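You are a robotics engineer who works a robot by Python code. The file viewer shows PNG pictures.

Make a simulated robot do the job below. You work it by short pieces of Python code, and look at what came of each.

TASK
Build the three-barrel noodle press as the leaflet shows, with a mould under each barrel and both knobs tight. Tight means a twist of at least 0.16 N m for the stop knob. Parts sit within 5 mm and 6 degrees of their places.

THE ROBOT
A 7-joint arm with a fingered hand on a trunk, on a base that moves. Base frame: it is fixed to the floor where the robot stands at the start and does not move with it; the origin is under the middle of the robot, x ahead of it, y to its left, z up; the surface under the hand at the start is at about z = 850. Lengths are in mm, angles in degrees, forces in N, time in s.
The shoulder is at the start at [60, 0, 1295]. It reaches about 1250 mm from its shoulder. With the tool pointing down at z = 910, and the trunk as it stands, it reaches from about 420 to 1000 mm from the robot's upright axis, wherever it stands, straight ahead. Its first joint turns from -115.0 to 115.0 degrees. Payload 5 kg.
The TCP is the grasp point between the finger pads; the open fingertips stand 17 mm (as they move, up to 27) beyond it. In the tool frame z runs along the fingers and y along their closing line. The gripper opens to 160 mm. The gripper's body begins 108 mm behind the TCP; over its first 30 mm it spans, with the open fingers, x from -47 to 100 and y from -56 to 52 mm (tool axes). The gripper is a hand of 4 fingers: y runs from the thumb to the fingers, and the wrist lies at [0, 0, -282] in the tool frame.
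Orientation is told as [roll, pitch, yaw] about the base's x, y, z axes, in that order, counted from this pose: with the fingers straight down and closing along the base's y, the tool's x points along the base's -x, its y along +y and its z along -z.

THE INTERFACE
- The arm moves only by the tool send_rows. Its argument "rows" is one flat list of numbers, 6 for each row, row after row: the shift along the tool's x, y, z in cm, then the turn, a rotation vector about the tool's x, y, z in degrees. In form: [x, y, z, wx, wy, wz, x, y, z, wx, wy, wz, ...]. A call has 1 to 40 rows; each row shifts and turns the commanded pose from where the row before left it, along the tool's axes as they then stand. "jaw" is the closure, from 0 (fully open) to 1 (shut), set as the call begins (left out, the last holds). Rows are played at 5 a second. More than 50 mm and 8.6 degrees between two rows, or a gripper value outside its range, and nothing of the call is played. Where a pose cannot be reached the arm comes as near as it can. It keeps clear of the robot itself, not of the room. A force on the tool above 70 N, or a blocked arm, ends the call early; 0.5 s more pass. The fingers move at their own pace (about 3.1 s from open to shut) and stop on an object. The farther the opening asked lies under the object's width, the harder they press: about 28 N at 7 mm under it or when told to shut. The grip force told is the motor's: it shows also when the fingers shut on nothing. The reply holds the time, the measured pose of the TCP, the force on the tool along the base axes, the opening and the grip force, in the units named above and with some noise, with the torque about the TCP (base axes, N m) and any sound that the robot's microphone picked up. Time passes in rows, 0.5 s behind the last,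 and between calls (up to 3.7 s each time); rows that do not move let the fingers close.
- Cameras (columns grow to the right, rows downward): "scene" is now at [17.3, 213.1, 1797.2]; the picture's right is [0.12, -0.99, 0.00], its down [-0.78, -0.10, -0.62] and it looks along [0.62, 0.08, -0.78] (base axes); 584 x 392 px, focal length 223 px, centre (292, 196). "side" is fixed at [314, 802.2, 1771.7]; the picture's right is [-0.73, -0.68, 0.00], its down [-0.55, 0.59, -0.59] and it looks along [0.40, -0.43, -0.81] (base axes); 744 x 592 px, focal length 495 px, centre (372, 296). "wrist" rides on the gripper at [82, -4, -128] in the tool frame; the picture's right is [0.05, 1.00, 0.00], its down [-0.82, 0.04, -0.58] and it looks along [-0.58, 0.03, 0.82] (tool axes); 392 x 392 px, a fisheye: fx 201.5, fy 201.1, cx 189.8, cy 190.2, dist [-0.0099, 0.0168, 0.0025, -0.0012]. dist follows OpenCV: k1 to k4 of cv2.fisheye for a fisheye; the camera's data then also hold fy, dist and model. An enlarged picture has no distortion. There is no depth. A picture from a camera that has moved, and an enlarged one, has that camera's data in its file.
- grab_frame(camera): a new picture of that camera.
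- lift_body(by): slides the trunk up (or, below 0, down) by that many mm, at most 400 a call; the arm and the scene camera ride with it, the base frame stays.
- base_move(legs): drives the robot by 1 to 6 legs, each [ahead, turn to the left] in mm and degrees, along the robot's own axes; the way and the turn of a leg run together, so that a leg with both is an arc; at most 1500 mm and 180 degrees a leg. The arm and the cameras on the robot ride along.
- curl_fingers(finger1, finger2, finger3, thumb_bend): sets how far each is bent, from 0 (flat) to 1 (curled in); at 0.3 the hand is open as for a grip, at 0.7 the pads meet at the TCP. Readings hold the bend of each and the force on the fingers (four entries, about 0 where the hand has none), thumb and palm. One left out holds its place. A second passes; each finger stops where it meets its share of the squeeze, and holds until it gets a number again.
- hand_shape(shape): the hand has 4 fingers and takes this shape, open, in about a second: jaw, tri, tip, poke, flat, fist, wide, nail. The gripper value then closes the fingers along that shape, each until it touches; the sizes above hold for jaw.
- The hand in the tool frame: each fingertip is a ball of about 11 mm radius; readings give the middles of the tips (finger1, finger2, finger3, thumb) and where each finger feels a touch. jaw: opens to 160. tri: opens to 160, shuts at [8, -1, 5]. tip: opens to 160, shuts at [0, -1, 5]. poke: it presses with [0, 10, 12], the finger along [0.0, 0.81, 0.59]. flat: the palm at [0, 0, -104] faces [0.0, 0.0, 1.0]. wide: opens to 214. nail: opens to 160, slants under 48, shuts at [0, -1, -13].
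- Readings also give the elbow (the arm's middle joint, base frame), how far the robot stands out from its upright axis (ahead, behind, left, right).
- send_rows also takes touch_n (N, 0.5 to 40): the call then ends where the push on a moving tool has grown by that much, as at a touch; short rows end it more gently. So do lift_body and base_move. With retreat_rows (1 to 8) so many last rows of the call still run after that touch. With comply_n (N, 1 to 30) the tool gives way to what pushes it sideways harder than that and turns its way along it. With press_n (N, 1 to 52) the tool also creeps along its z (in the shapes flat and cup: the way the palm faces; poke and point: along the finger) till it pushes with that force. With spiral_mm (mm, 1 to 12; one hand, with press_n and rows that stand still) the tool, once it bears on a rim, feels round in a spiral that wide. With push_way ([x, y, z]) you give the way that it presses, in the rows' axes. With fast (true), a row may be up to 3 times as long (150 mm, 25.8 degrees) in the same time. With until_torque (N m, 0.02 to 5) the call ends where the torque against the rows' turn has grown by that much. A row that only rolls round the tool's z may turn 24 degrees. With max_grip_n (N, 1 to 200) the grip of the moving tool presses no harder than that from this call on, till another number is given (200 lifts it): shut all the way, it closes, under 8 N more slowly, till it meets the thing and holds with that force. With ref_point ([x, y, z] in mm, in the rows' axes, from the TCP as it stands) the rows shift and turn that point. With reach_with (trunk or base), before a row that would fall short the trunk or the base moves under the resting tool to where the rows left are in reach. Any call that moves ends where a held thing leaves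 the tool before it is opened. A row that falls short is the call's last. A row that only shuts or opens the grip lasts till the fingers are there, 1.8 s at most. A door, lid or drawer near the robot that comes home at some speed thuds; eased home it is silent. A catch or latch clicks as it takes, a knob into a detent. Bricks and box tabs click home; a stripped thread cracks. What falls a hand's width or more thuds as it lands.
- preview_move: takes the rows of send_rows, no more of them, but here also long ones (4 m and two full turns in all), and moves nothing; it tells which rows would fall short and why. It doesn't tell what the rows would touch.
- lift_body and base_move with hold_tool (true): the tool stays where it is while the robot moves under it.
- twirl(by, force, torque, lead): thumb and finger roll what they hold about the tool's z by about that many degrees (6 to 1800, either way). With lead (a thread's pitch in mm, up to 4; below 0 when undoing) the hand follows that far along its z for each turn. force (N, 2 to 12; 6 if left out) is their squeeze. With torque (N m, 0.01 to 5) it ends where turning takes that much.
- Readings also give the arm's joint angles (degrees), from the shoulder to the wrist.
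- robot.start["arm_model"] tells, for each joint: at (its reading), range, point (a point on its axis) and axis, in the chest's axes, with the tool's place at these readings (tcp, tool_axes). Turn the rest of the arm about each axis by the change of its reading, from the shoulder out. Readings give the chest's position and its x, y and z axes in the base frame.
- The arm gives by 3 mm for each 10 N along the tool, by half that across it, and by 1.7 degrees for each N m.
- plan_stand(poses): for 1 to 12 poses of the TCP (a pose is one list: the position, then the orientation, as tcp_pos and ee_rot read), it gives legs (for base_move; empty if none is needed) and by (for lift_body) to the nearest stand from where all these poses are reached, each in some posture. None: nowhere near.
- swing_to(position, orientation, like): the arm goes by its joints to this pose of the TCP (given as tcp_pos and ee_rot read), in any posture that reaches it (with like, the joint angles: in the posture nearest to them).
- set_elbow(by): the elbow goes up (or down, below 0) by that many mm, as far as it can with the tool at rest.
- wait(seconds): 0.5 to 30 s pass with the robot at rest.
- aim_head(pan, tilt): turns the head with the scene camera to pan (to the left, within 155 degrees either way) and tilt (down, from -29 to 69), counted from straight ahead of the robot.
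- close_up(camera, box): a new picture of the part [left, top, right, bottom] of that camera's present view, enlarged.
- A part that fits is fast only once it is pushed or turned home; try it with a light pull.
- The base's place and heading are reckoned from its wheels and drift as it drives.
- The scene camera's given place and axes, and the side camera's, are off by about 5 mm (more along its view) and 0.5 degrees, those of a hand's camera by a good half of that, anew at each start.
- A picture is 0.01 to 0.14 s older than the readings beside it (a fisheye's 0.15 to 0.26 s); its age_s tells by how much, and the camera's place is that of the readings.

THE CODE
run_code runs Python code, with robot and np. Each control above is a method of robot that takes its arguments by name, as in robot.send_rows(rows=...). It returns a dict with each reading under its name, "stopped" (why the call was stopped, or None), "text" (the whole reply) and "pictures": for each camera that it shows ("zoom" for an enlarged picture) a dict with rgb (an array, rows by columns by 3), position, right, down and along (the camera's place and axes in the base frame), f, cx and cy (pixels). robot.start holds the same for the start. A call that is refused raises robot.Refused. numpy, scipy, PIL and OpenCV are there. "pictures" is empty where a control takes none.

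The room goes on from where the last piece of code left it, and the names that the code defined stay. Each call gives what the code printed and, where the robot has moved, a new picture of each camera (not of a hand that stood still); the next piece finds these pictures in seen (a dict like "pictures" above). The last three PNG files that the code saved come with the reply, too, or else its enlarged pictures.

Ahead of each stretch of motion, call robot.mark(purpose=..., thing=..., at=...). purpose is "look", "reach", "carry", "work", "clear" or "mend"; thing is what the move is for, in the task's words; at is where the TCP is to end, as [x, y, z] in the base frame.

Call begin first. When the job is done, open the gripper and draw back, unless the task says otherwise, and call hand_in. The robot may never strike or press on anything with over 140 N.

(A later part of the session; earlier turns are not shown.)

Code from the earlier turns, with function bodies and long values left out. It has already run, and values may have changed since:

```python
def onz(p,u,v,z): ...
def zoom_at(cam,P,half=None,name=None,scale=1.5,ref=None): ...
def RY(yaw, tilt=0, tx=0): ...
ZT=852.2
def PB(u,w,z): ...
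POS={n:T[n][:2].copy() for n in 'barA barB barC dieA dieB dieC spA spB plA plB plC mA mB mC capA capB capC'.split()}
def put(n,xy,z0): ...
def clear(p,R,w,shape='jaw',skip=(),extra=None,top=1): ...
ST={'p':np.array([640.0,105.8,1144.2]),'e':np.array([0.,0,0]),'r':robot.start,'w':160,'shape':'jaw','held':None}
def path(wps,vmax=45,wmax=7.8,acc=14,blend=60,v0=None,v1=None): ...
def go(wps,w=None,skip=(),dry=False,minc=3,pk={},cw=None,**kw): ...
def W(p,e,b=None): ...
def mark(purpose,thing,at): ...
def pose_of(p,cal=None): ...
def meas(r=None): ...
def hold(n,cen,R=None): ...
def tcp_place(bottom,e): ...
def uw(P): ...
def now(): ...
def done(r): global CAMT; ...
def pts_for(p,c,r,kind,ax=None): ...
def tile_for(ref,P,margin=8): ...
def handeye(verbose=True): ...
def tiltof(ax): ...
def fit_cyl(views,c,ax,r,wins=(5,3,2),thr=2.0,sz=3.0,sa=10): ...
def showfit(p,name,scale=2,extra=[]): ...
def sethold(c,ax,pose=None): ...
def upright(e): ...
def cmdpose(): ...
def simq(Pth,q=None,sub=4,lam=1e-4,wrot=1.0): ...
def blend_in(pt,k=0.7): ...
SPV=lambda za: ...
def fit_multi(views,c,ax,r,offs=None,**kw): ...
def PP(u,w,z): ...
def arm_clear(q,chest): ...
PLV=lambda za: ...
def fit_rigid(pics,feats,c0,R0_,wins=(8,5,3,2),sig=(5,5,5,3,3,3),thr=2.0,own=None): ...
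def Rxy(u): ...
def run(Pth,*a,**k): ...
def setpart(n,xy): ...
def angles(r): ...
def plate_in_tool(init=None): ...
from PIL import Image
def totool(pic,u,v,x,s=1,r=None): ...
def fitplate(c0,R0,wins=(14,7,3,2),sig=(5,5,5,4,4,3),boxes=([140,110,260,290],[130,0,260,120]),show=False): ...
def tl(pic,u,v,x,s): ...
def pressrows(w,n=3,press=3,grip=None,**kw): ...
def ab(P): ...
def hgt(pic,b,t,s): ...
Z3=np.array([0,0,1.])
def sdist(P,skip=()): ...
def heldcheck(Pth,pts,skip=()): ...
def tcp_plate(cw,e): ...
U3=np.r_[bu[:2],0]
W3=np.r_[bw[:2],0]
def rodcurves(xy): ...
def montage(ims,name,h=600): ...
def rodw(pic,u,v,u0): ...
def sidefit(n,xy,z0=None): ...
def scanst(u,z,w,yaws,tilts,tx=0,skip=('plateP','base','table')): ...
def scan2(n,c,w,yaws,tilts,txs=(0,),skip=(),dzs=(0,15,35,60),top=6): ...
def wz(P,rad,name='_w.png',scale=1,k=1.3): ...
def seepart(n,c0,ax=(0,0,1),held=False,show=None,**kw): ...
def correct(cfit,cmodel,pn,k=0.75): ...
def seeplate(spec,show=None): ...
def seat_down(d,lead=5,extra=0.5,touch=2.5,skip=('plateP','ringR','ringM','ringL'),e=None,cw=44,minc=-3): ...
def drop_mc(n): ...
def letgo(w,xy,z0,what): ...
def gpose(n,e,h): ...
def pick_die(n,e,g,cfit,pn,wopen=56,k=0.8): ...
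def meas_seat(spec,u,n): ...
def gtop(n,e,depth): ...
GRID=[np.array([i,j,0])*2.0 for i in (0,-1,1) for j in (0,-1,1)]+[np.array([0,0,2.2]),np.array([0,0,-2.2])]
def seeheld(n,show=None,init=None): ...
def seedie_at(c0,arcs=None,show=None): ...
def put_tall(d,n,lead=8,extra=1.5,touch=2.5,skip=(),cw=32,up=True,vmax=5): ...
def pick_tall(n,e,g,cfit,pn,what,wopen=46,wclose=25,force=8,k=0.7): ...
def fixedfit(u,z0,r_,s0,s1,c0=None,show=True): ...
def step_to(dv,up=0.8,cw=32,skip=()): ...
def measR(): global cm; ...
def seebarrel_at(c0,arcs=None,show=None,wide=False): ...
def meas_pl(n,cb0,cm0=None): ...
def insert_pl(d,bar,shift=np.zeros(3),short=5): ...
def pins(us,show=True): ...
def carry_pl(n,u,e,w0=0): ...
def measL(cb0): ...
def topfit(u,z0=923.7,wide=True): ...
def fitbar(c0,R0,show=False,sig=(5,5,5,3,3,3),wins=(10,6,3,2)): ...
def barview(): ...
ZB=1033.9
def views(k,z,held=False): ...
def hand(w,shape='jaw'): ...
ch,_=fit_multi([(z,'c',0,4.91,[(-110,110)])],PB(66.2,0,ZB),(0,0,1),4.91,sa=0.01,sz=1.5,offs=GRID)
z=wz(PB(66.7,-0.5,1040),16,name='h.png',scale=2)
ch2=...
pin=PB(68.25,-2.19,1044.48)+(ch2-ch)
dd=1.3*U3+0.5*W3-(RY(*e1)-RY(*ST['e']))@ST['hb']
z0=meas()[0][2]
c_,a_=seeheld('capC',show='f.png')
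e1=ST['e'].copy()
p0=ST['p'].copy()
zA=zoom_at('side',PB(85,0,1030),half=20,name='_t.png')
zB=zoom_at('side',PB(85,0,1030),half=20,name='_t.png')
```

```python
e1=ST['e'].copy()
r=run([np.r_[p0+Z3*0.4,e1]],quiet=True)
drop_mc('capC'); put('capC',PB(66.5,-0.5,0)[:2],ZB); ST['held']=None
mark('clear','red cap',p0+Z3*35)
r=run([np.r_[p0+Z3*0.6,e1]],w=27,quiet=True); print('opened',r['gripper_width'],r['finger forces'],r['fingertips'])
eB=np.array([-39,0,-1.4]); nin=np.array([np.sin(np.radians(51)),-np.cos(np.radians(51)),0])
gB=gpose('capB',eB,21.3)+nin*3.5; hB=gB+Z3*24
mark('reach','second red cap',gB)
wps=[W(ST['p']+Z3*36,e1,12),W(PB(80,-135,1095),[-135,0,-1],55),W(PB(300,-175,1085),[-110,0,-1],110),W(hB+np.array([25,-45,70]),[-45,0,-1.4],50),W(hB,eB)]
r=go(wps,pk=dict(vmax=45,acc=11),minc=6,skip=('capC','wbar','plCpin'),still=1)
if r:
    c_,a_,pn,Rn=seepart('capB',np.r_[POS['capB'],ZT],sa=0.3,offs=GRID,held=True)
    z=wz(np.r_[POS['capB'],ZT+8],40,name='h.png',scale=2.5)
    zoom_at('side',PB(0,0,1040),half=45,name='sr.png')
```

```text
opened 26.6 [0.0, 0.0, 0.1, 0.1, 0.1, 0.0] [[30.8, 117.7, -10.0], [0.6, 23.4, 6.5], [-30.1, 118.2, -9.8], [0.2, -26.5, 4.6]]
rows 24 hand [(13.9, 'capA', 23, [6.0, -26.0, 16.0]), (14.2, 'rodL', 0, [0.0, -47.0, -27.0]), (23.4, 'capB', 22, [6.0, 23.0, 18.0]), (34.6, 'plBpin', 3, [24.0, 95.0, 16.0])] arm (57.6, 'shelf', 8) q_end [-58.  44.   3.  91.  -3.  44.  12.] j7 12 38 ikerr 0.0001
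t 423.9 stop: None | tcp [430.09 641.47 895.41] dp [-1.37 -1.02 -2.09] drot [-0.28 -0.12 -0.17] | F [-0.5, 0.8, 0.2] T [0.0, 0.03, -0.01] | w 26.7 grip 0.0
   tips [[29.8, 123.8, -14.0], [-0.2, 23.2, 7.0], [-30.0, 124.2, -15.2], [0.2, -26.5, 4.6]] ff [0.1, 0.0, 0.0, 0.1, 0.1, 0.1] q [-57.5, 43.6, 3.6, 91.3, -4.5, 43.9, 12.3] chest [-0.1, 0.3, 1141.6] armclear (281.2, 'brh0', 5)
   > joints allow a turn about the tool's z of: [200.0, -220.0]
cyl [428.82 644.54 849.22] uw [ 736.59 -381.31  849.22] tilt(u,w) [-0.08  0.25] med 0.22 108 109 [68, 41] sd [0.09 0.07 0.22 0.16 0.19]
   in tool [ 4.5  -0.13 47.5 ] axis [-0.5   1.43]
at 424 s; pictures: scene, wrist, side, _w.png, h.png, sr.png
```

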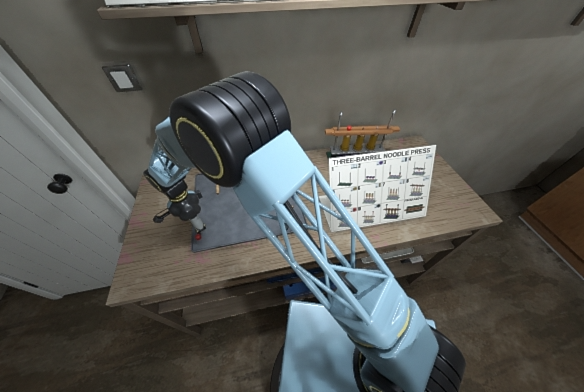

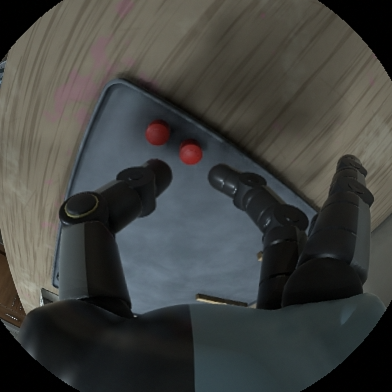

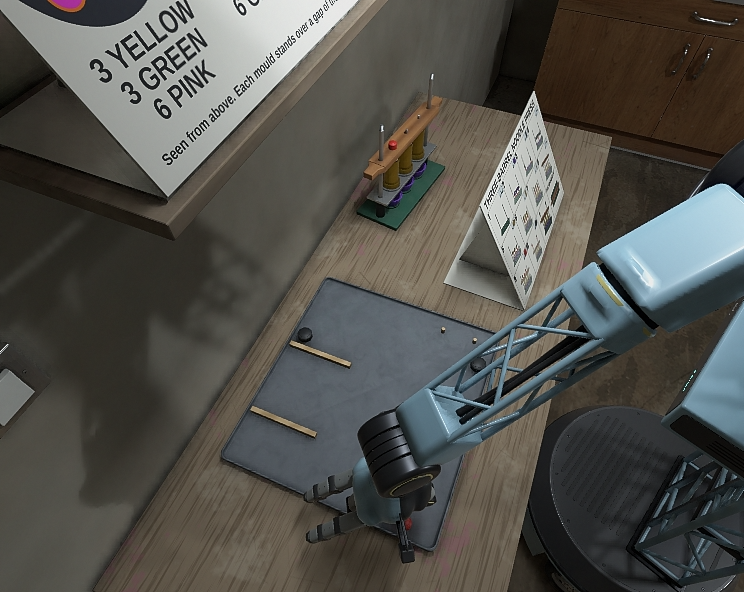

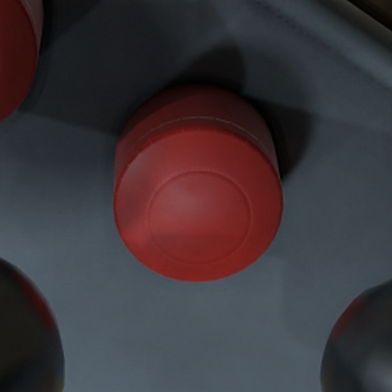

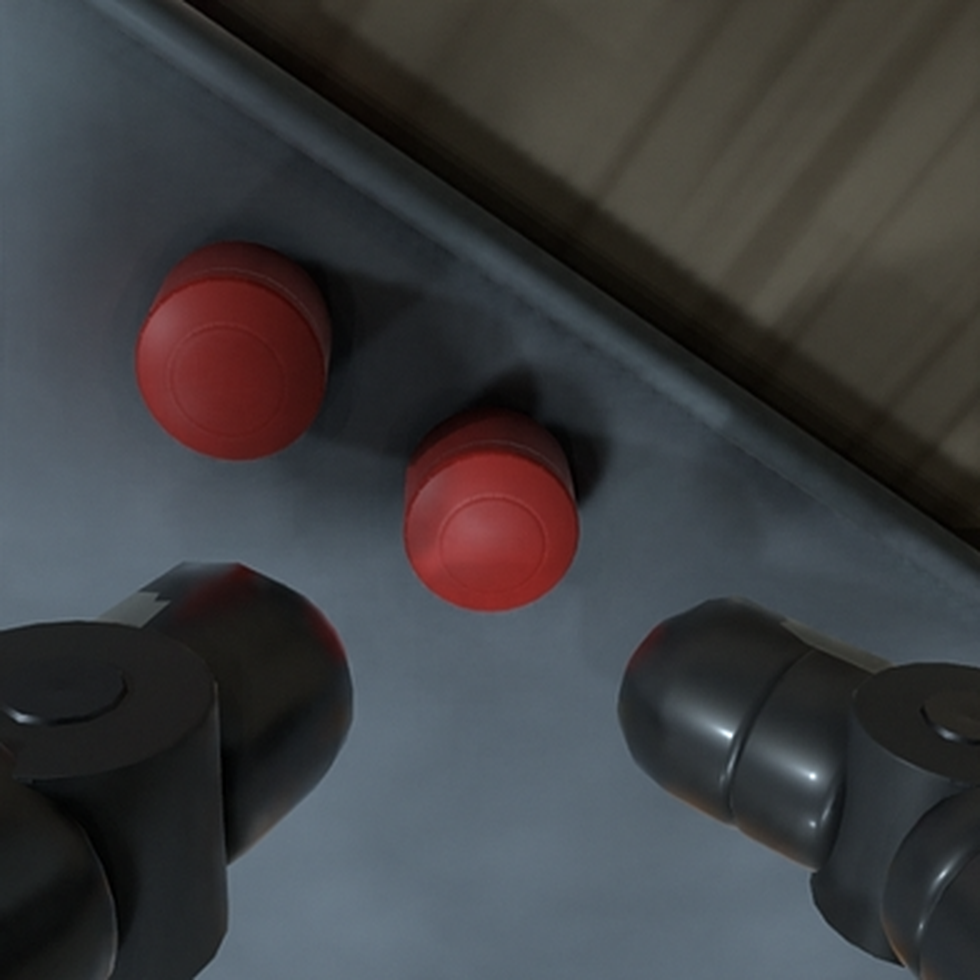

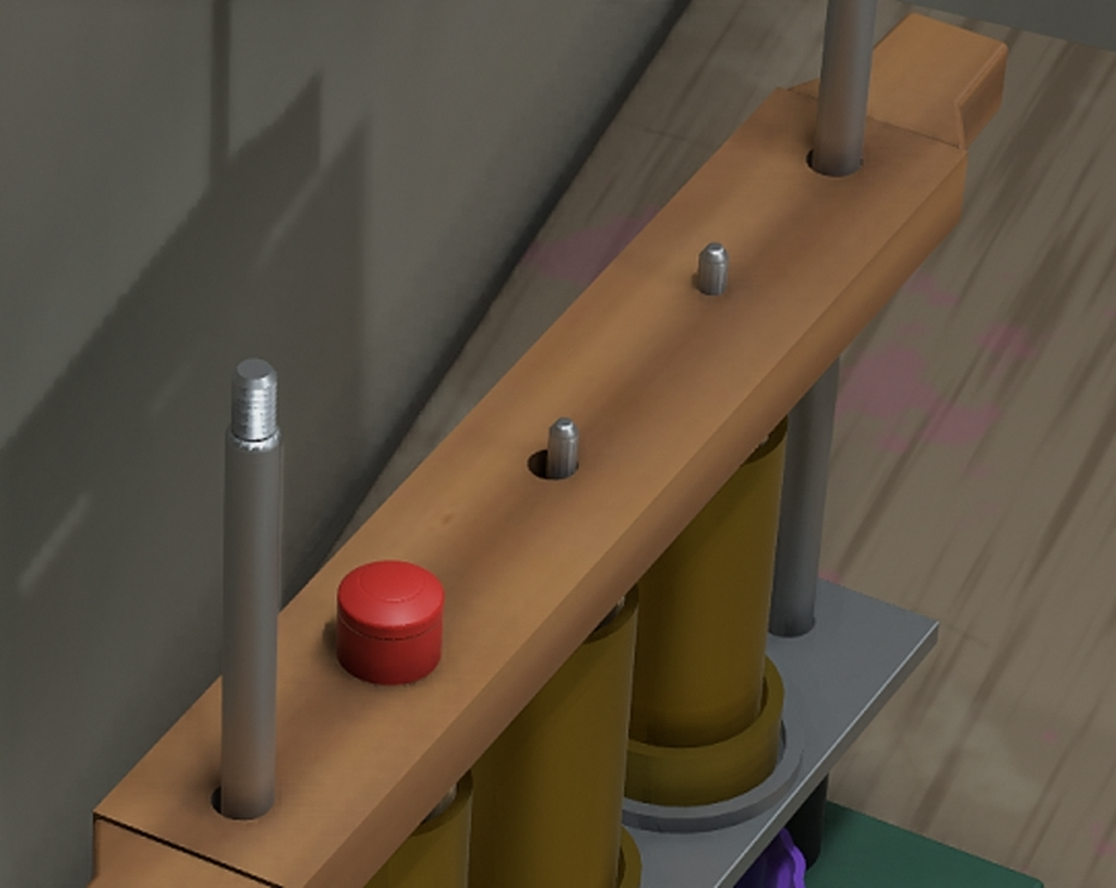

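```python
cB,_,pn,Rn=seepart('capB',np.r_[POS['capB'],ZT-1],sa=0.3,offs=GRID,show='f.png')
cA,_,pn,Rn=seepart('capA',np.r_[POS['capA'],ZT-1],sa=0.3,offs=GRID,show='g.png')
print(pn,meas()[0],np.linalg.norm(cA-cB))
zt=(cA[2]+cB[2])/2
def tl(P): return np.round((np.array(P)-pn)@Rn,1)
# rim: outer top edge, inner edge, foot line
for nm,pts,h in (('outer',[(186,0),(520,240),(980,540)],8),('foot',[(110,40),(420,245),(800,497)],0),('inner',[(90,0),(430,235),(700,422)],7)):
    Ps=[onz(z,u/2.5,v/2.5,zt+h) for u,v in pts]; d=Ps[2]-Ps[0]; d/=np.linalg.norm(d); n_=np.array([-d[1],d[0],0])
    print(nm,np.degrees(np.arctan2(d[1],d[0])).round(1),[round(float((P-cB)@n_),1) for P in Ps],round(float((Ps[0]-cA)@n_),1))
```

```text
cyl [428.22 645.06 850.57] uw [ 737.23 -381.8   850.57] tilt(u,w) [-0.17  0.44] med 0.43 121 131 [90, 41] sd [0.09 0.06 0.22 0.19 0.19]
   in tool [ 5.3  -0.07 46.15] axis [-0.69  1.52]
cyl [395.87 634.18 852.31] uw [ 733.03 -415.67  852.31] tilt(u,w) [ 0.59 -0.  ] med 0.22 129 131 [90, 41] sd [0.04 0.06 0.17 0.16 0.16]
   in tool [ 23.5  -28.89  43.67] axis [0.18 1.65]
[431.54 641.11 896.73] [430.09 641.47 895.41] 34.17691455232732
outer 20.7 [29.0, 28.0, 29.0] 27.8
foot 20.5 [19.8, 19.9, 19.8] 18.7
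inner 19.6 [22.6, 22.6, 22.6] 22.0
at 424 s; pictures: f.png, _w.png, g.png
```

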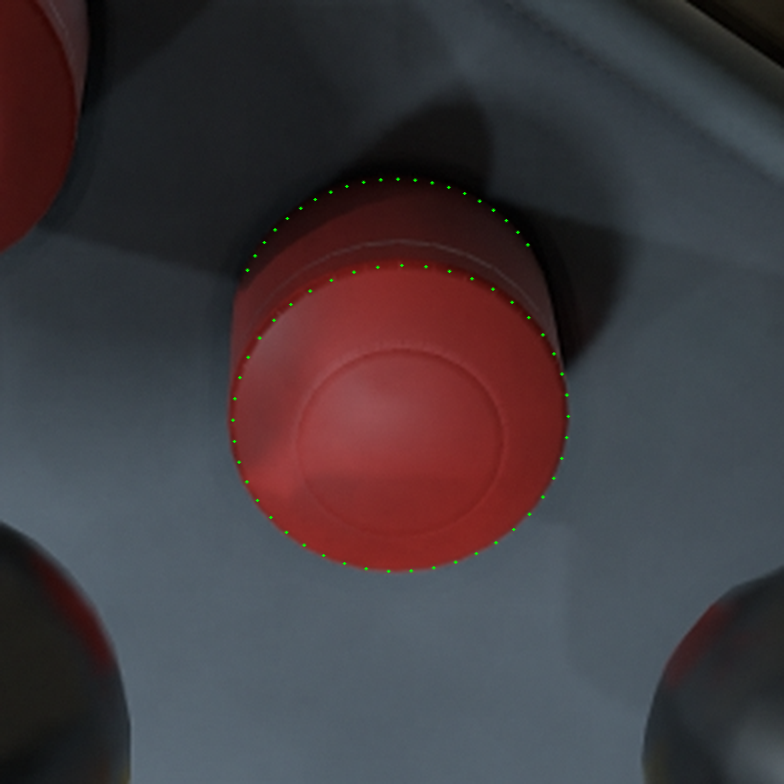

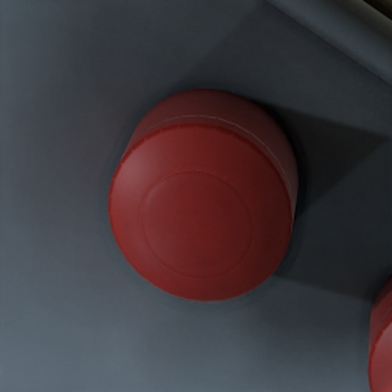

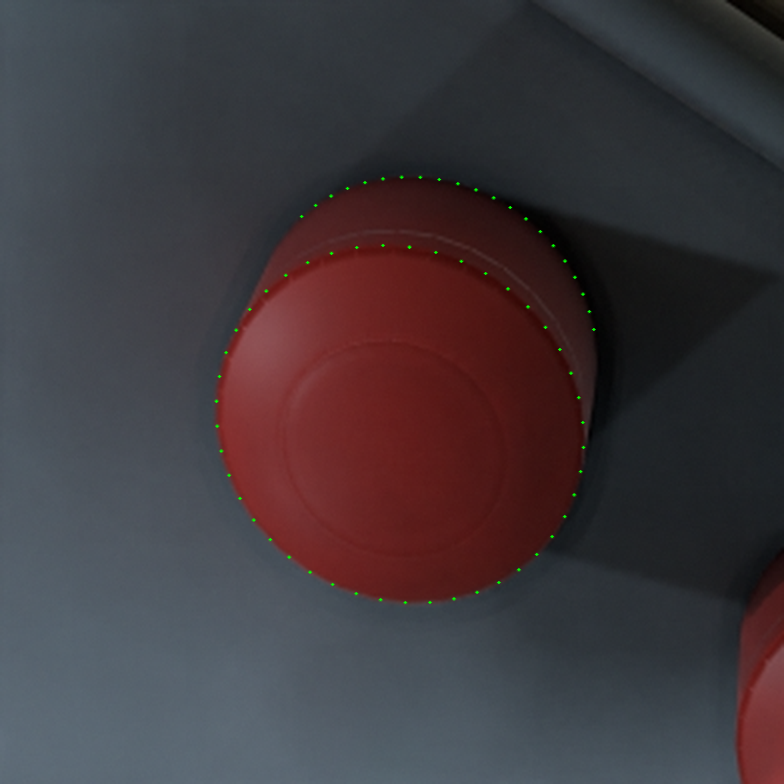

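```python
cBm=np.r_[cB[:2]+ (cB[:2]-pose_of(z)[1][:2])*((851.3-cB[2])/(cB[2]-pose_of(z)[1][2])),851.3]
tgt=cBm-Rn@np.array([3.8,-0.5,24.0]); d=tgt-pn; print(d)
e=ST['e'].copy(); p0=ST['p'].copy()
r=run(path([W(p0+d*np.array([1,1,.35]),e,3),W(p0+d,e)],vmax=6,acc=3),still=1)
pn,Rn=now()
cB,_,pn,Rn=seepart('capB',pn+Rn@np.array([3.8,-.5,24]),sa=0.3,offs=GRID,held=True)
z=wz(cB+Z3*8,36,name='h.png',scale=2.2)
```

```text
[ -0.77   1.77 -21.41]
t 425.3 stop: None | tcp [430.24 641.99 875.41] dp [-0.45 -2.27 -0.68] drot [-0.2  -0.18 -0.17] | F [-0.1, -0.7, -0.6] T [0.05, -0.04, -0.04] | w 26.7 grip 0.0
   tips [[29.8, 123.8, -14.0], [-0.2, 23.2, 7.0], [-30.0, 124.2, -15.2], [0.2, -26.5, 4.6]] ff [0.1, 0.0, 0.0, 0.0, 0.0, 0.0] q [-57.6, 45.3, 3.6, 91.3, -4.7, 42.3, 12.5] chest [-0.2, 0.4, 1141.6] armclear (287.2, 'brh0', 4)
   > joints allow a turn about the tool's z of: [200.0, -220.0]
cyl [427.88 644.36 850.53] uw [ 736.6  -382.27  850.53] tilt(u,w) [-0.61  0.67] med 0.26 109 109 [68, 41] sd [0.09 0.07 0.18 0.18 0.19]
   in tool [ 2.79 -2.05 24.84] axis [-1.09  1.5 ]
at 425 s; pictures: scene, wrist, side, _w.png, h.png
```

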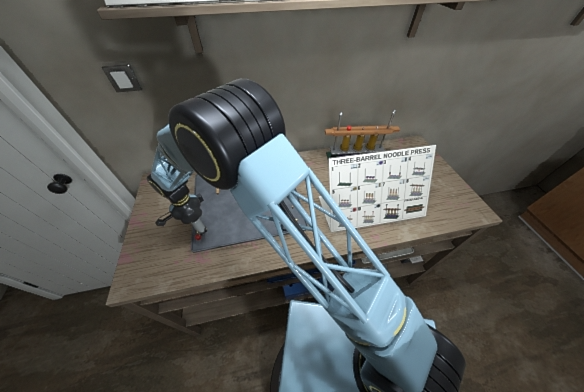

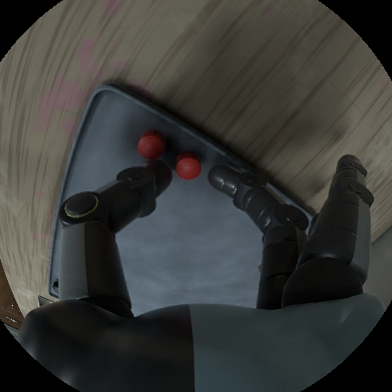

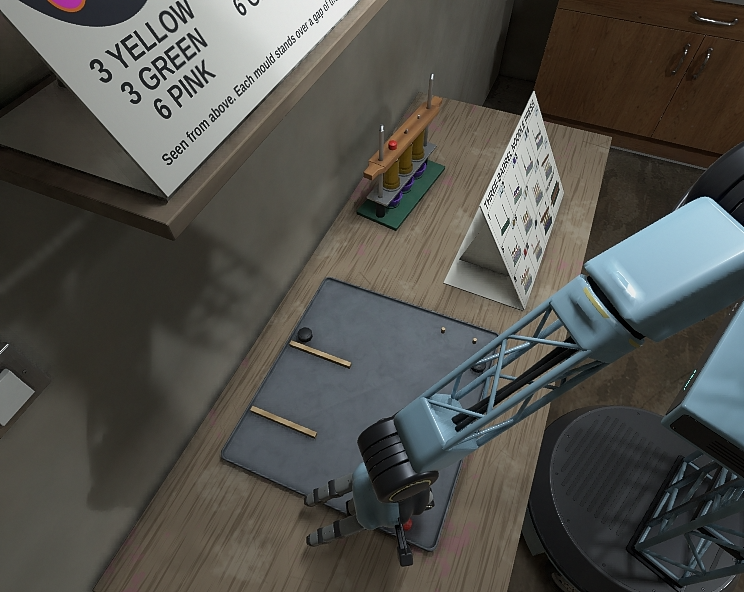

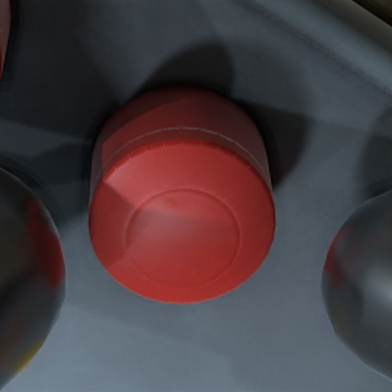

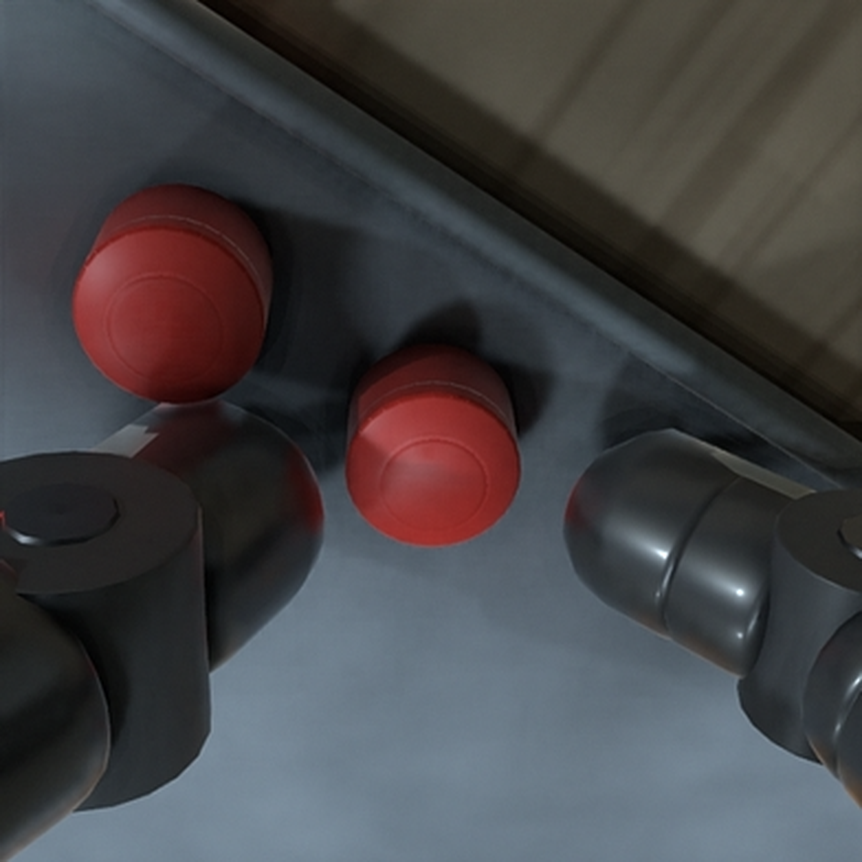

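```python
cA,_,pn,Rn=seepart('capA',pn+Rn@np.array([21,-31,23]),sa=0.3,offs=GRID,held=True)
d=Rn@np.array([-0.7,-1.4,3.0]); p0=ST['p'].copy()
r=run([np.r_[p0+d*np.array([1,1,.5]),e],np.r_[p0+d,e]],still=1)
pn,Rn=now()
cB,_,pn,Rn=seepart('capB',pn+Rn@np.array([3.5,-.5,21.5]),sa=0.3,offs=GRID,held=True)
cA,_,pn,Rn=seepart('capA',pn+Rn@np.array([21.5,-29,21]),sa=0.3,offs=GRID,held=True)
z=wz(cB+Z3*8,36,name='h.png',scale=2.2)
```

```text
cyl [395.49 633.64 852.46] uw [ 732.58 -416.15  852.46] tilt(u,w) [ 0.73 -0.05] med 0.24 107 109 [68, 41] sd [0.04 0.06 0.15 0.17 0.15]
   in tool [ 21.16 -30.74  22.15] axis [0.41 1.79]
t 426.0 stop: None | tcp [429.53 639.69 871.81] dp [-0.88 -3.09 -1.25] drot [-0.2  -0.18 -0.17] | F [-0.2, 0.0, 2.7] T [-0.06, 0.04, -0.04] | w 26.8 grip 0.0
   tips [[29.8, 123.8, -14.0], [-0.2, 23.2, 7.0], [-30.0, 124.2, -15.2], [0.2, -26.5, 4.6]] ff [0.0, 0.1, 0.0, 0.0, 2.7, 0.1] q [-57.5, 45.3, 3.6, 91.6, -4.7, 41.9, 12.5] chest [-0.4, 0.2, 1141.7] armclear (287.8, 'brh0', 4)
   > touch: [-, -, -, [5.2, -29.2, 19.5]]
   > joints allow a turn about the tool's z of: [200.0, -220.0]
cyl [427.63 644.25 853.35] uw [ 736.54 -382.53  853.35] tilt(u,w) [ 0.4  -0.34] med 0.18 98 109 [68, 41] sd [0.08 0.06 0.16 0.16 0.21]
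   in tool [ 3.71 -0.46 20.11] axis [0.37 1.4 ]
cyl [395.12 633.52 853.94] uw [ 732.54 -416.54  853.94] tilt(u,w) [ 0.69 -0.02] med 0.22 107 109 [68, 41] sd [0.04 0.06 0.14 0.16 0.15]
   in tool [ 22.14 -29.28  18.76] axis [0.39 1.84]
at 426 s; pictures: scene, wrist, side, _w.png, h.png
```

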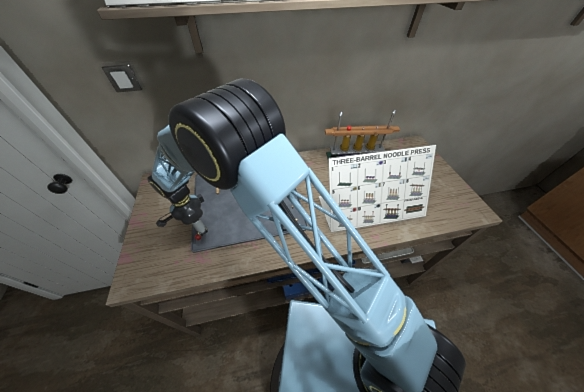

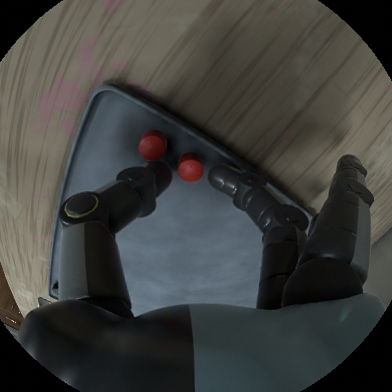

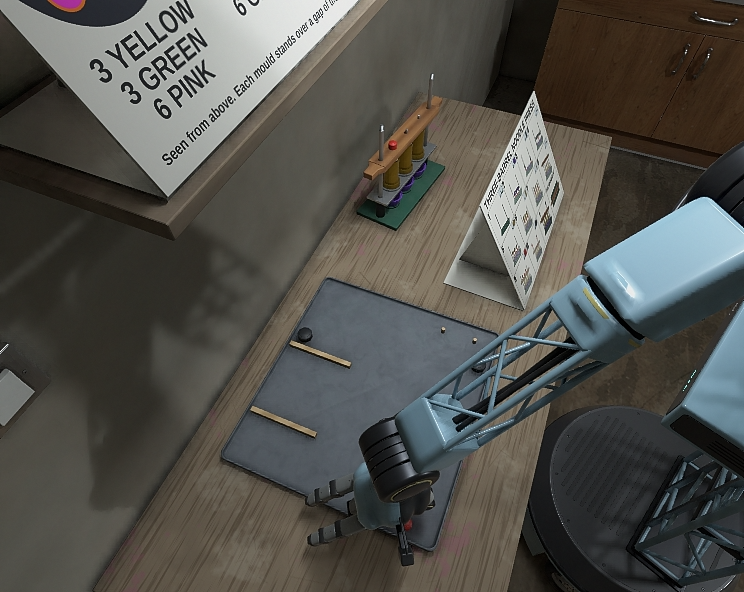

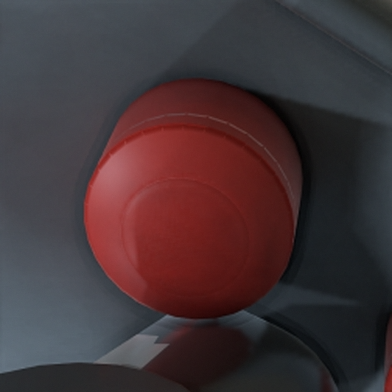

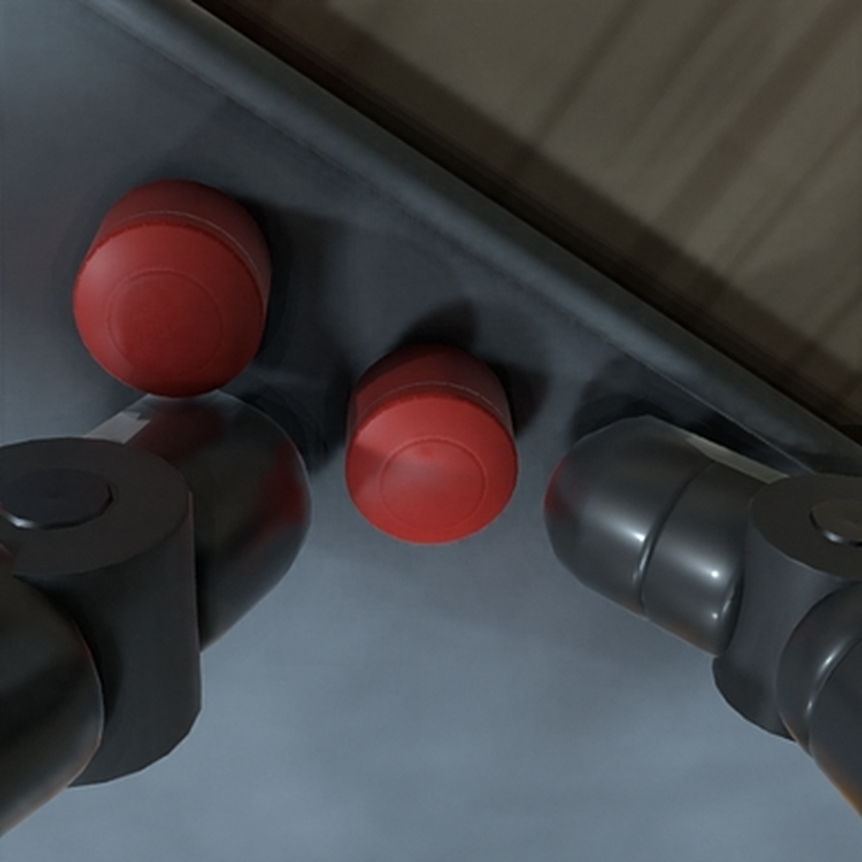

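```python
p0=ST['p'].copy(); d=Rn@np.array([0.7,0,0])+Z3*1.4
r=run([np.r_[p0+d,e]]*4,w=2,max_grip_n=8)
pn,Rn=now()
c_,a_,pn,Rn=seepart('capB',pn+Rn@np.array([3,-1,21]),sa=3,held=True,offs=GRID)
if r['grasp_force']>5 and min(r['finger forces'][1],r['finger forces'][4])>2.5 and r['fingertips'][1][2]>4:
    hold('capB',np.r_[POS['capB'],ZT]); sethold(c_,a_,(pn,Rn))
    mark('carry','red cap onto the right plunger pin',PB(-66.3,0,1054))
    r=run([np.r_[ST['p']+Z3*z_,e] for z_ in (3,9,16)])
    c_,a_=seeheld('capB',show='f.png')
```

```text
t 427.3 stop: None | tcp [429.53 639.99 872.01] dp [-0.33 -3.23 -2.45] drot [-0.2  -0.18 -0.17] | F [0.6, 0.7, -0.1] T [0.01, 0.0, 0.02] | w 15.6 grip 3.2
   tips [[30.7, 114.3, -6.4], [-0.3, 15.7, 6.2], [-30.3, 115.9, -7.8], [0.2, -22.7, 4.1]] ff [0.1, 5.0, 0.1, 0.0, 4.8, 0.1] q [-57.6, 45.3, 3.6, 91.6, -4.7, 42.0, 12.5] chest [-0.2, 0.3, 1141.6] armclear (288.2, 'brh0', 4)
   > mean force: [-0.21, -0.08, 1.01]
   > touch: [-, [2.1, 8.0, 4.9], -, [2.5, -12.2, 5.8]]
   > joints allow a turn about the tool's z of: [200.0, -220.0]
cyl [426.6  643.93 853.17] uw [ 736.44 -383.61  853.17] tilt(u,w) [-2.49 -0.33] med 0.2 109 109 [68, 41] sd [0.08 0.06 0.16 0.18 0.23]
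   in tool [ 4.04 -1.64 20.4 ] axis [-1.9  -0.41]
at 427 s; pictures: scene, wrist, side, _w.png
```

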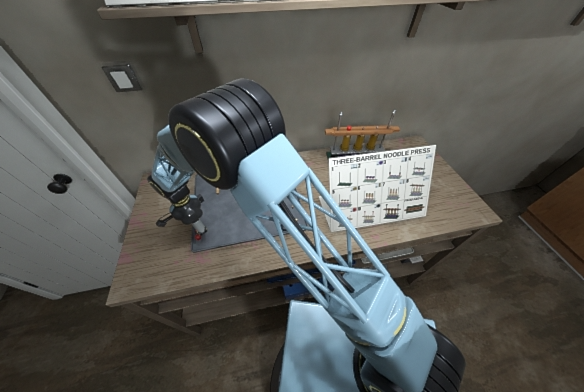

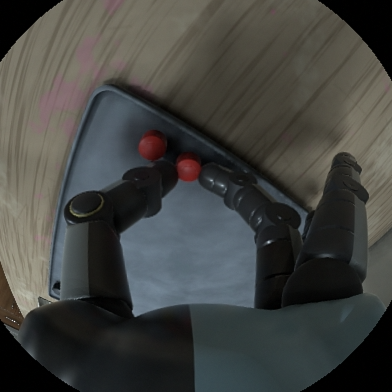

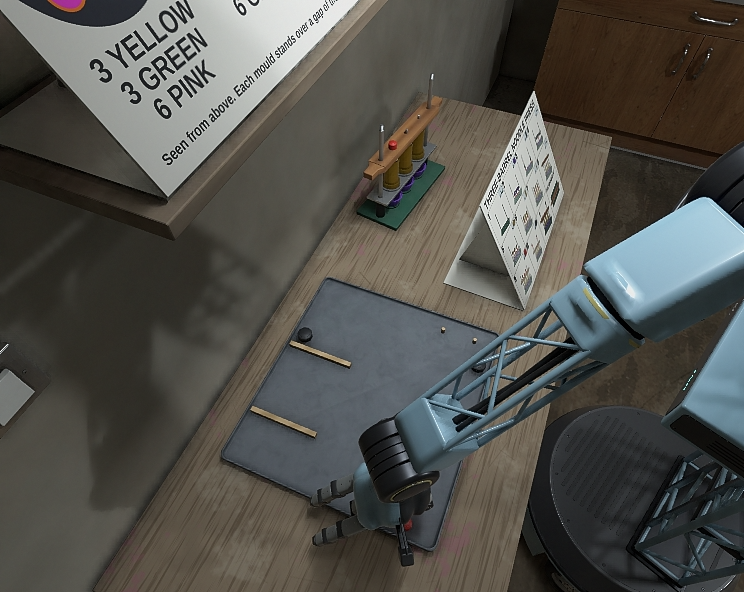

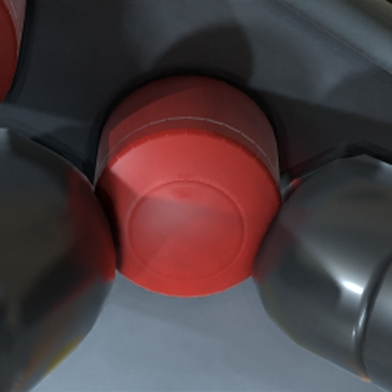

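```python
hold('capB',np.r_[POS['capB'],ZT]); sethold(c_,a_,(pn,Rn))
mark('carry','red cap onto the right plunger pin',PB(-66.3,0,1054))
r=run([np.r_[ST['p']+Z3*z_,e] for z_ in (3,9,16)])
c_,a_=seeheld('capB',show='f.png')
eR=upright(np.array([-25,0,-1.0])); eR[0]=-25; print(eR)
hR=tcp_place(PB(-66.3,0.5,1064.5),eR)
for y in (-30,-27,-25,-22):
    e_=eR.copy(); e_[0]=y; print(y,clear(tcp_place(PB(-66.3,0.5,1034),e_),RY(*e_),27,'tip',skip=('wbar','plApin','plBpin','plCpin','plA','plB','plC'),top=3))
wpsR=[W(ST['p']+np.array([25,-30,90]),[-38,0,-1],60),W(PB(310,-165,1090),[-25,eR[1],eR[2]],110),W(PB(-45,-125,1095),eR,65),W(hR,eR)]
P_=go(wpsR,cw=20,pk=dict(vmax=45,acc=11),dry=True)
```

```text
t 428.5 stop: None | tcp [429.07 641.28 889.61] dp [-0.79 -1.95 -0.85] drot [ 0.02 -0.23  0.23] | F [-0.2, 1.0, -0.9] T [0.01, -0.05, 0.01] | w 15.1 grip 3.4
   tips [[29.5, 107.1, -1.7], [-0.3, 15.7, 6.2], [-29.9, 105.9, -3.1], [0.2, -22.7, 4.1]] ff [0.0, 3.4, 0.1, 0.0, 3.3, 0.0] q [-57.4, 43.9, 3.8, 91.8, -4.7, 42.9, 12.1] chest [-0.1, 0.5, 1141.6] armclear (283.9, 'brh0', 5)
   > touch: [-, [2.2, 6.9, 6.6], -, [3.0, -10.5, 5.9]]
   > joints allow a turn about the tool's z of: [200.0, -220.0]
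cyl [426.96 641.87 869.2 ] uw [ 734.35 -383.67  869.2 ] tilt(u,w) [-2.7 -0.3] med 0.21 107 107 [66, 41] sd [0.08 0.06 0.16 0.19 0.24]
   in tool [ 4.28 -1.35 20.34] axis [-2.09 -0.36]
[-25.     2.09   0.36]
-30 [(2.5, 'wall', [-30.0, 124.0, -14.0]), (11.2, 'rodR', [0.0, -47.0, -27.0]), (31.3, 'barC', [6.0, 23.0, 18.0])]
-27 [(5.5, 'wall', [-30.0, 124.0, -14.0]), (8.9, 'rodR', [0.0, -47.0, -27.0]), (31.3, 'barC', [6.0, 23.0, 18.0])]
-25 [(7.3, 'rodR', [0.0, -47.0, -27.0]), (7.7, 'wall', [-30.0, 124.0, -14.0]), (31.3, 'barC', [6.0, 23.0, 18.0])]
-22 [(5.0, 'rodR', [0.0, -47.0, -27.0]), (11.2, 'wall', [-30.0, 124.0, -14.0]), (27.4, 'capC', [30.0, 110.0, -3.0])]
rows 27 hand [(7.2, 'rodR', 26, [0.0, -45.0, -27.0]), (9.5, 'capA', 0, [6.0, -22.0, 16.0]), (20.9, 'rodL', 20, [-30.0, 124.0, -14.0]), (26.6, 'plApin', 24, [-6.0, 19.0, 18.0])] arm (71.1, 'shelf', 9) q_end [  4.  56.   1.  41.  -2.  81. -68.] j7 -68 12 ikerr 0.0
at 428 s; pictures: scene, wrist, side, _w.png, f.png
```

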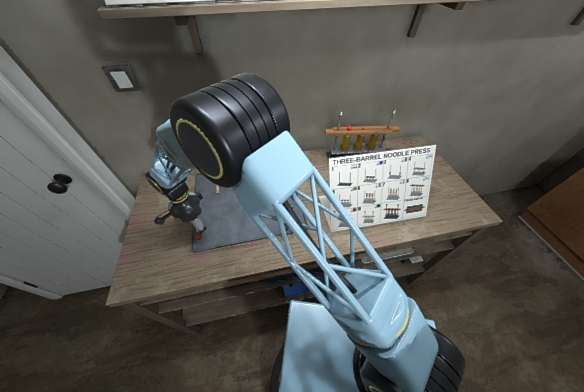

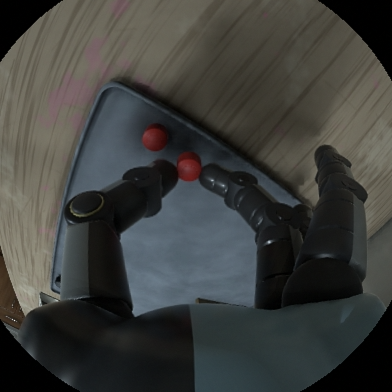

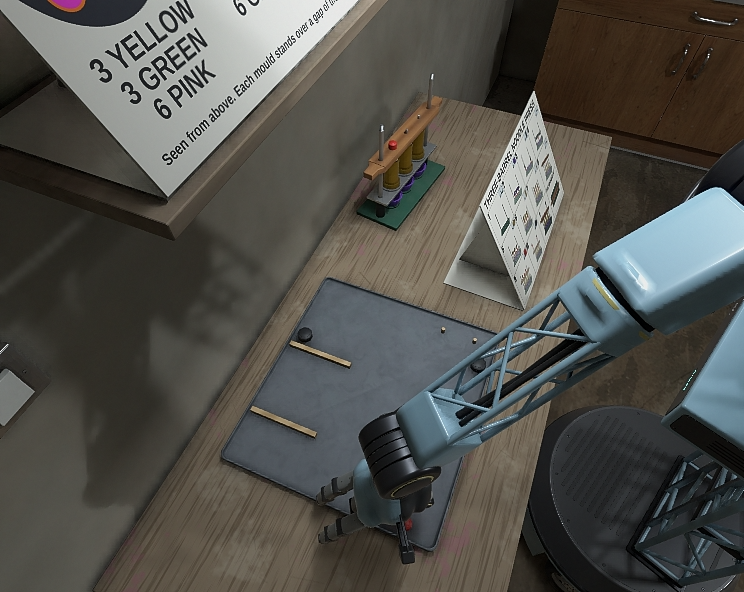

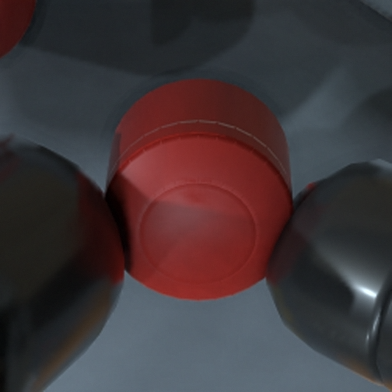

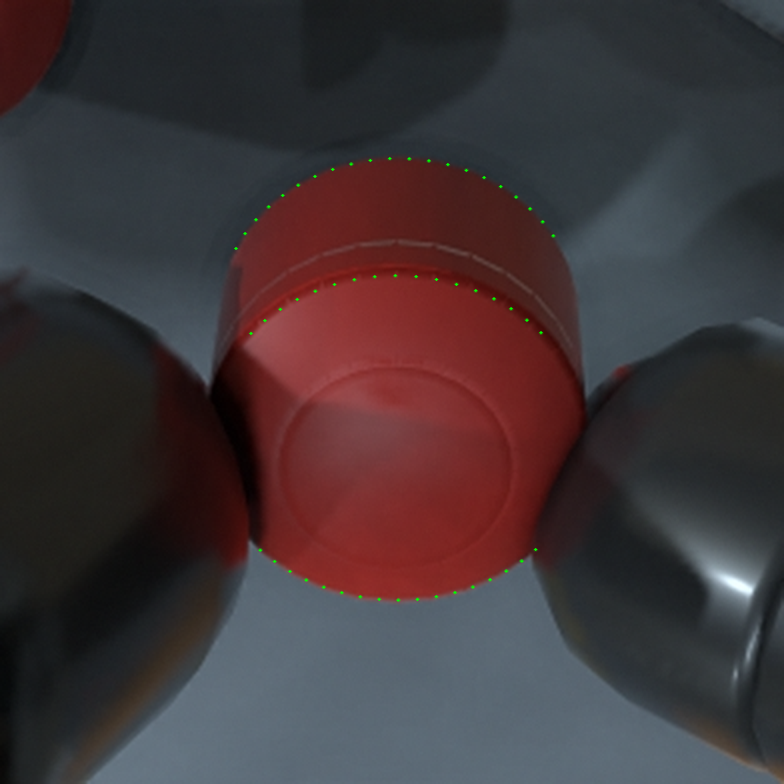

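```python
r=robot.wait(seconds=1.0); done(r); print(r['grasp_force'],r['finger forces'],r['gripper_width'])
c_,a_=seeheld('capB')
eM=upright(np.array([-131,0,-1.0])); eM[0]=-131; eM[1]*=0.7; print(eM)
hM=tcp_place(PB(-1,-1,1065),eM)
wpsM=[W(ST['p']+np.array([25,-30,90]),[-46,0,-1],60),W(PB(300,-160,1085),[-120,eM[1],eM[2]],110),W(PB(25,-130,1092),[-133,eM[1],eM[2]],65),W(hM,eM)]
P_=go(wpsM,cw=20,pk=dict(vmax=45,acc=11),dry=True)
```

```text
3.5 [0.0, 3.5, 0.1, 0.0, 3.2, 0.0] 15.1
cyl [426.94 641.98 869.2 ] uw [ 734.46 -383.66  869.2 ] tilt(u,w) [-2.77 -0.34] med 0.2 107 107 [66, 41] sd [0.08 0.06 0.16 0.19 0.24]
   in tool [ 4.3  -1.33 20.33] axis [-2.12 -0.45]
[-131.      1.48    0.45]
rows 25 hand [(-7.7, 'rodR', 22, [-30.0, 124.0, -14.0]), (9.5, 'capA', 0, [6.0, -22.0, 16.0]), (25.2, 'rodL', 16, [30.0, 124.0, -14.0]), (37.1, 'wbar', 20, [36.0, 95.0, 16.0])] arm (65.5, 'shelf', 8) q_end [ -8.  56. -21.  44.  16.  83.  34.] j7 13 41 ikerr 0.0
at 429 s; pictures: scene, wrist, side, _w.png
```

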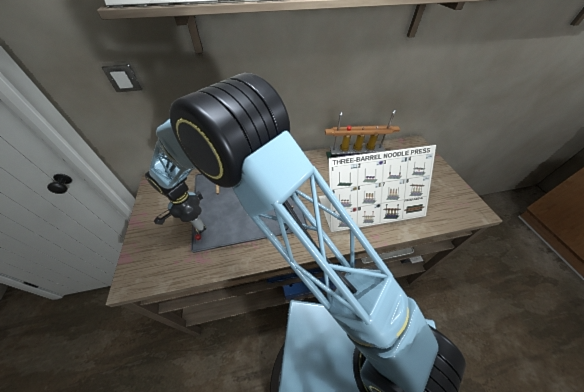

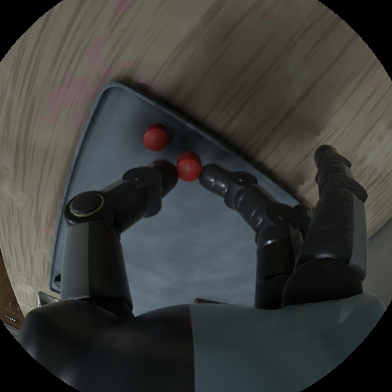

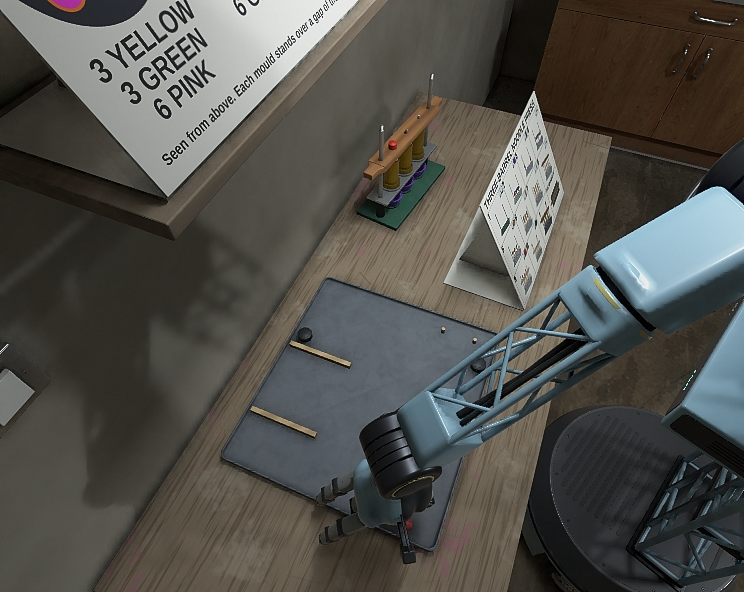

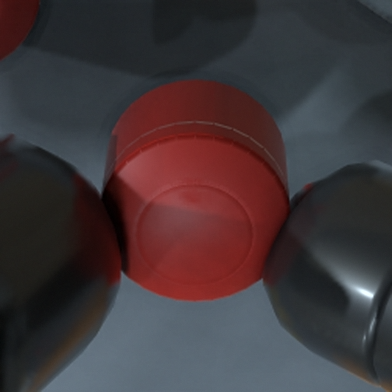

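```python
eM[0]=-128; hM=tcp_place(PB(-1,-1,1065),eM)
mark('carry','red cap onto the middle plunger pin',PB(-1,0,1054))
wpsM=[W(ST['p']+np.array([25,-30,90]),[-46,0,-1],60),W(PB(300,-165,1085),[-115,eM[1],eM[2]],110),W(PB(50,-150,1094),[-126,eM[1],eM[2]],65),W(PB(22,-25,1090),[-124,eM[1],eM[2]],20),W(hM,eM)]
r=go(wpsM,cw=20,pk=dict(vmax=45,acc=10),minc=8,still=1)
if r:
    c_,a_=seeheld('capB')
    z=wz(PB(-1,-1,1045),16,name='h.png',scale=2)
    ch,_=fit_multi([(z,'c',0,4.91,[(-110,110)])],PB(0,0,ZB),(0,0,1),4.91,sa=0.01,sz=1.0,offs=GRID); showfit(z,'f.png',2)
```

```text
rows 25 hand [(9.4, 'capA', 0, [6.0, -22.0, 16.0]), (22.1, 'plBpin', 24, [6.0, 3.0, 13.0]), (22.7, 'rodR', 21, [-30.0, 124.0, -14.0]), (29.6, 'rodL', 16, [30.0, 124.0, -14.0])] arm (61.1, 'shelf', 8) q_end [ -7.  56. -20.  44.  16.  83.  31.] j7 13 36 ikerr 0.0
t 435.1 stop: None | tcp [ 949.56   -6.69 1086.43] dp [ 1.76 -0.69  1.  ] drot [-0.2  -0.49  0.04] | F [-0.3, 0.7, -1.0] T [0.01, -0.02, 0.01] | w 13.5 grip 3.8
   tips [[29.8, 106.3, -1.2], [0.1, 17.4, 7.1], [-29.7, 104.6, -0.4], [-0.3, -20.7, 3.6]] ff [0.0, 2.8, 0.0, 0.1, 2.6, 0.0] q [-7.2, 55.7, -20.0, 43.6, 15.3, 83.1, 31.3] chest [0.1, -0.3, 1141.5] armclear (67.0, 'wall', 13)
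   > touch: [-, [1.8, 7.8, 7.3], -, [3.0, -11.4, 7.3]]
   > joints allow a turn about the tool's z of: [150.0, -220.0]
cyl [ 951.97   -1.86 1064.69] uw [  -1.36    2.02 1064.69] tilt(u,w) [1.25 1.29] med 0.15 107 109 [68, 41] sd [0.06 0.08 0.16 0.21 0.18]
   in tool [ 5.17 -0.92 20.27] axis [ 0.47 -0.01]
cyl [ 948.89    0.89 1034.31] uw [   1.95   -0.45 1034.31] tilt(u,w) [-0.  0.] med 0.11 74 74 [74] sd [0.16 0.21 0.64 0.01 0.01]
at 435 s; pictures: scene, wrist, side, _w.png, h.png, f.png
```

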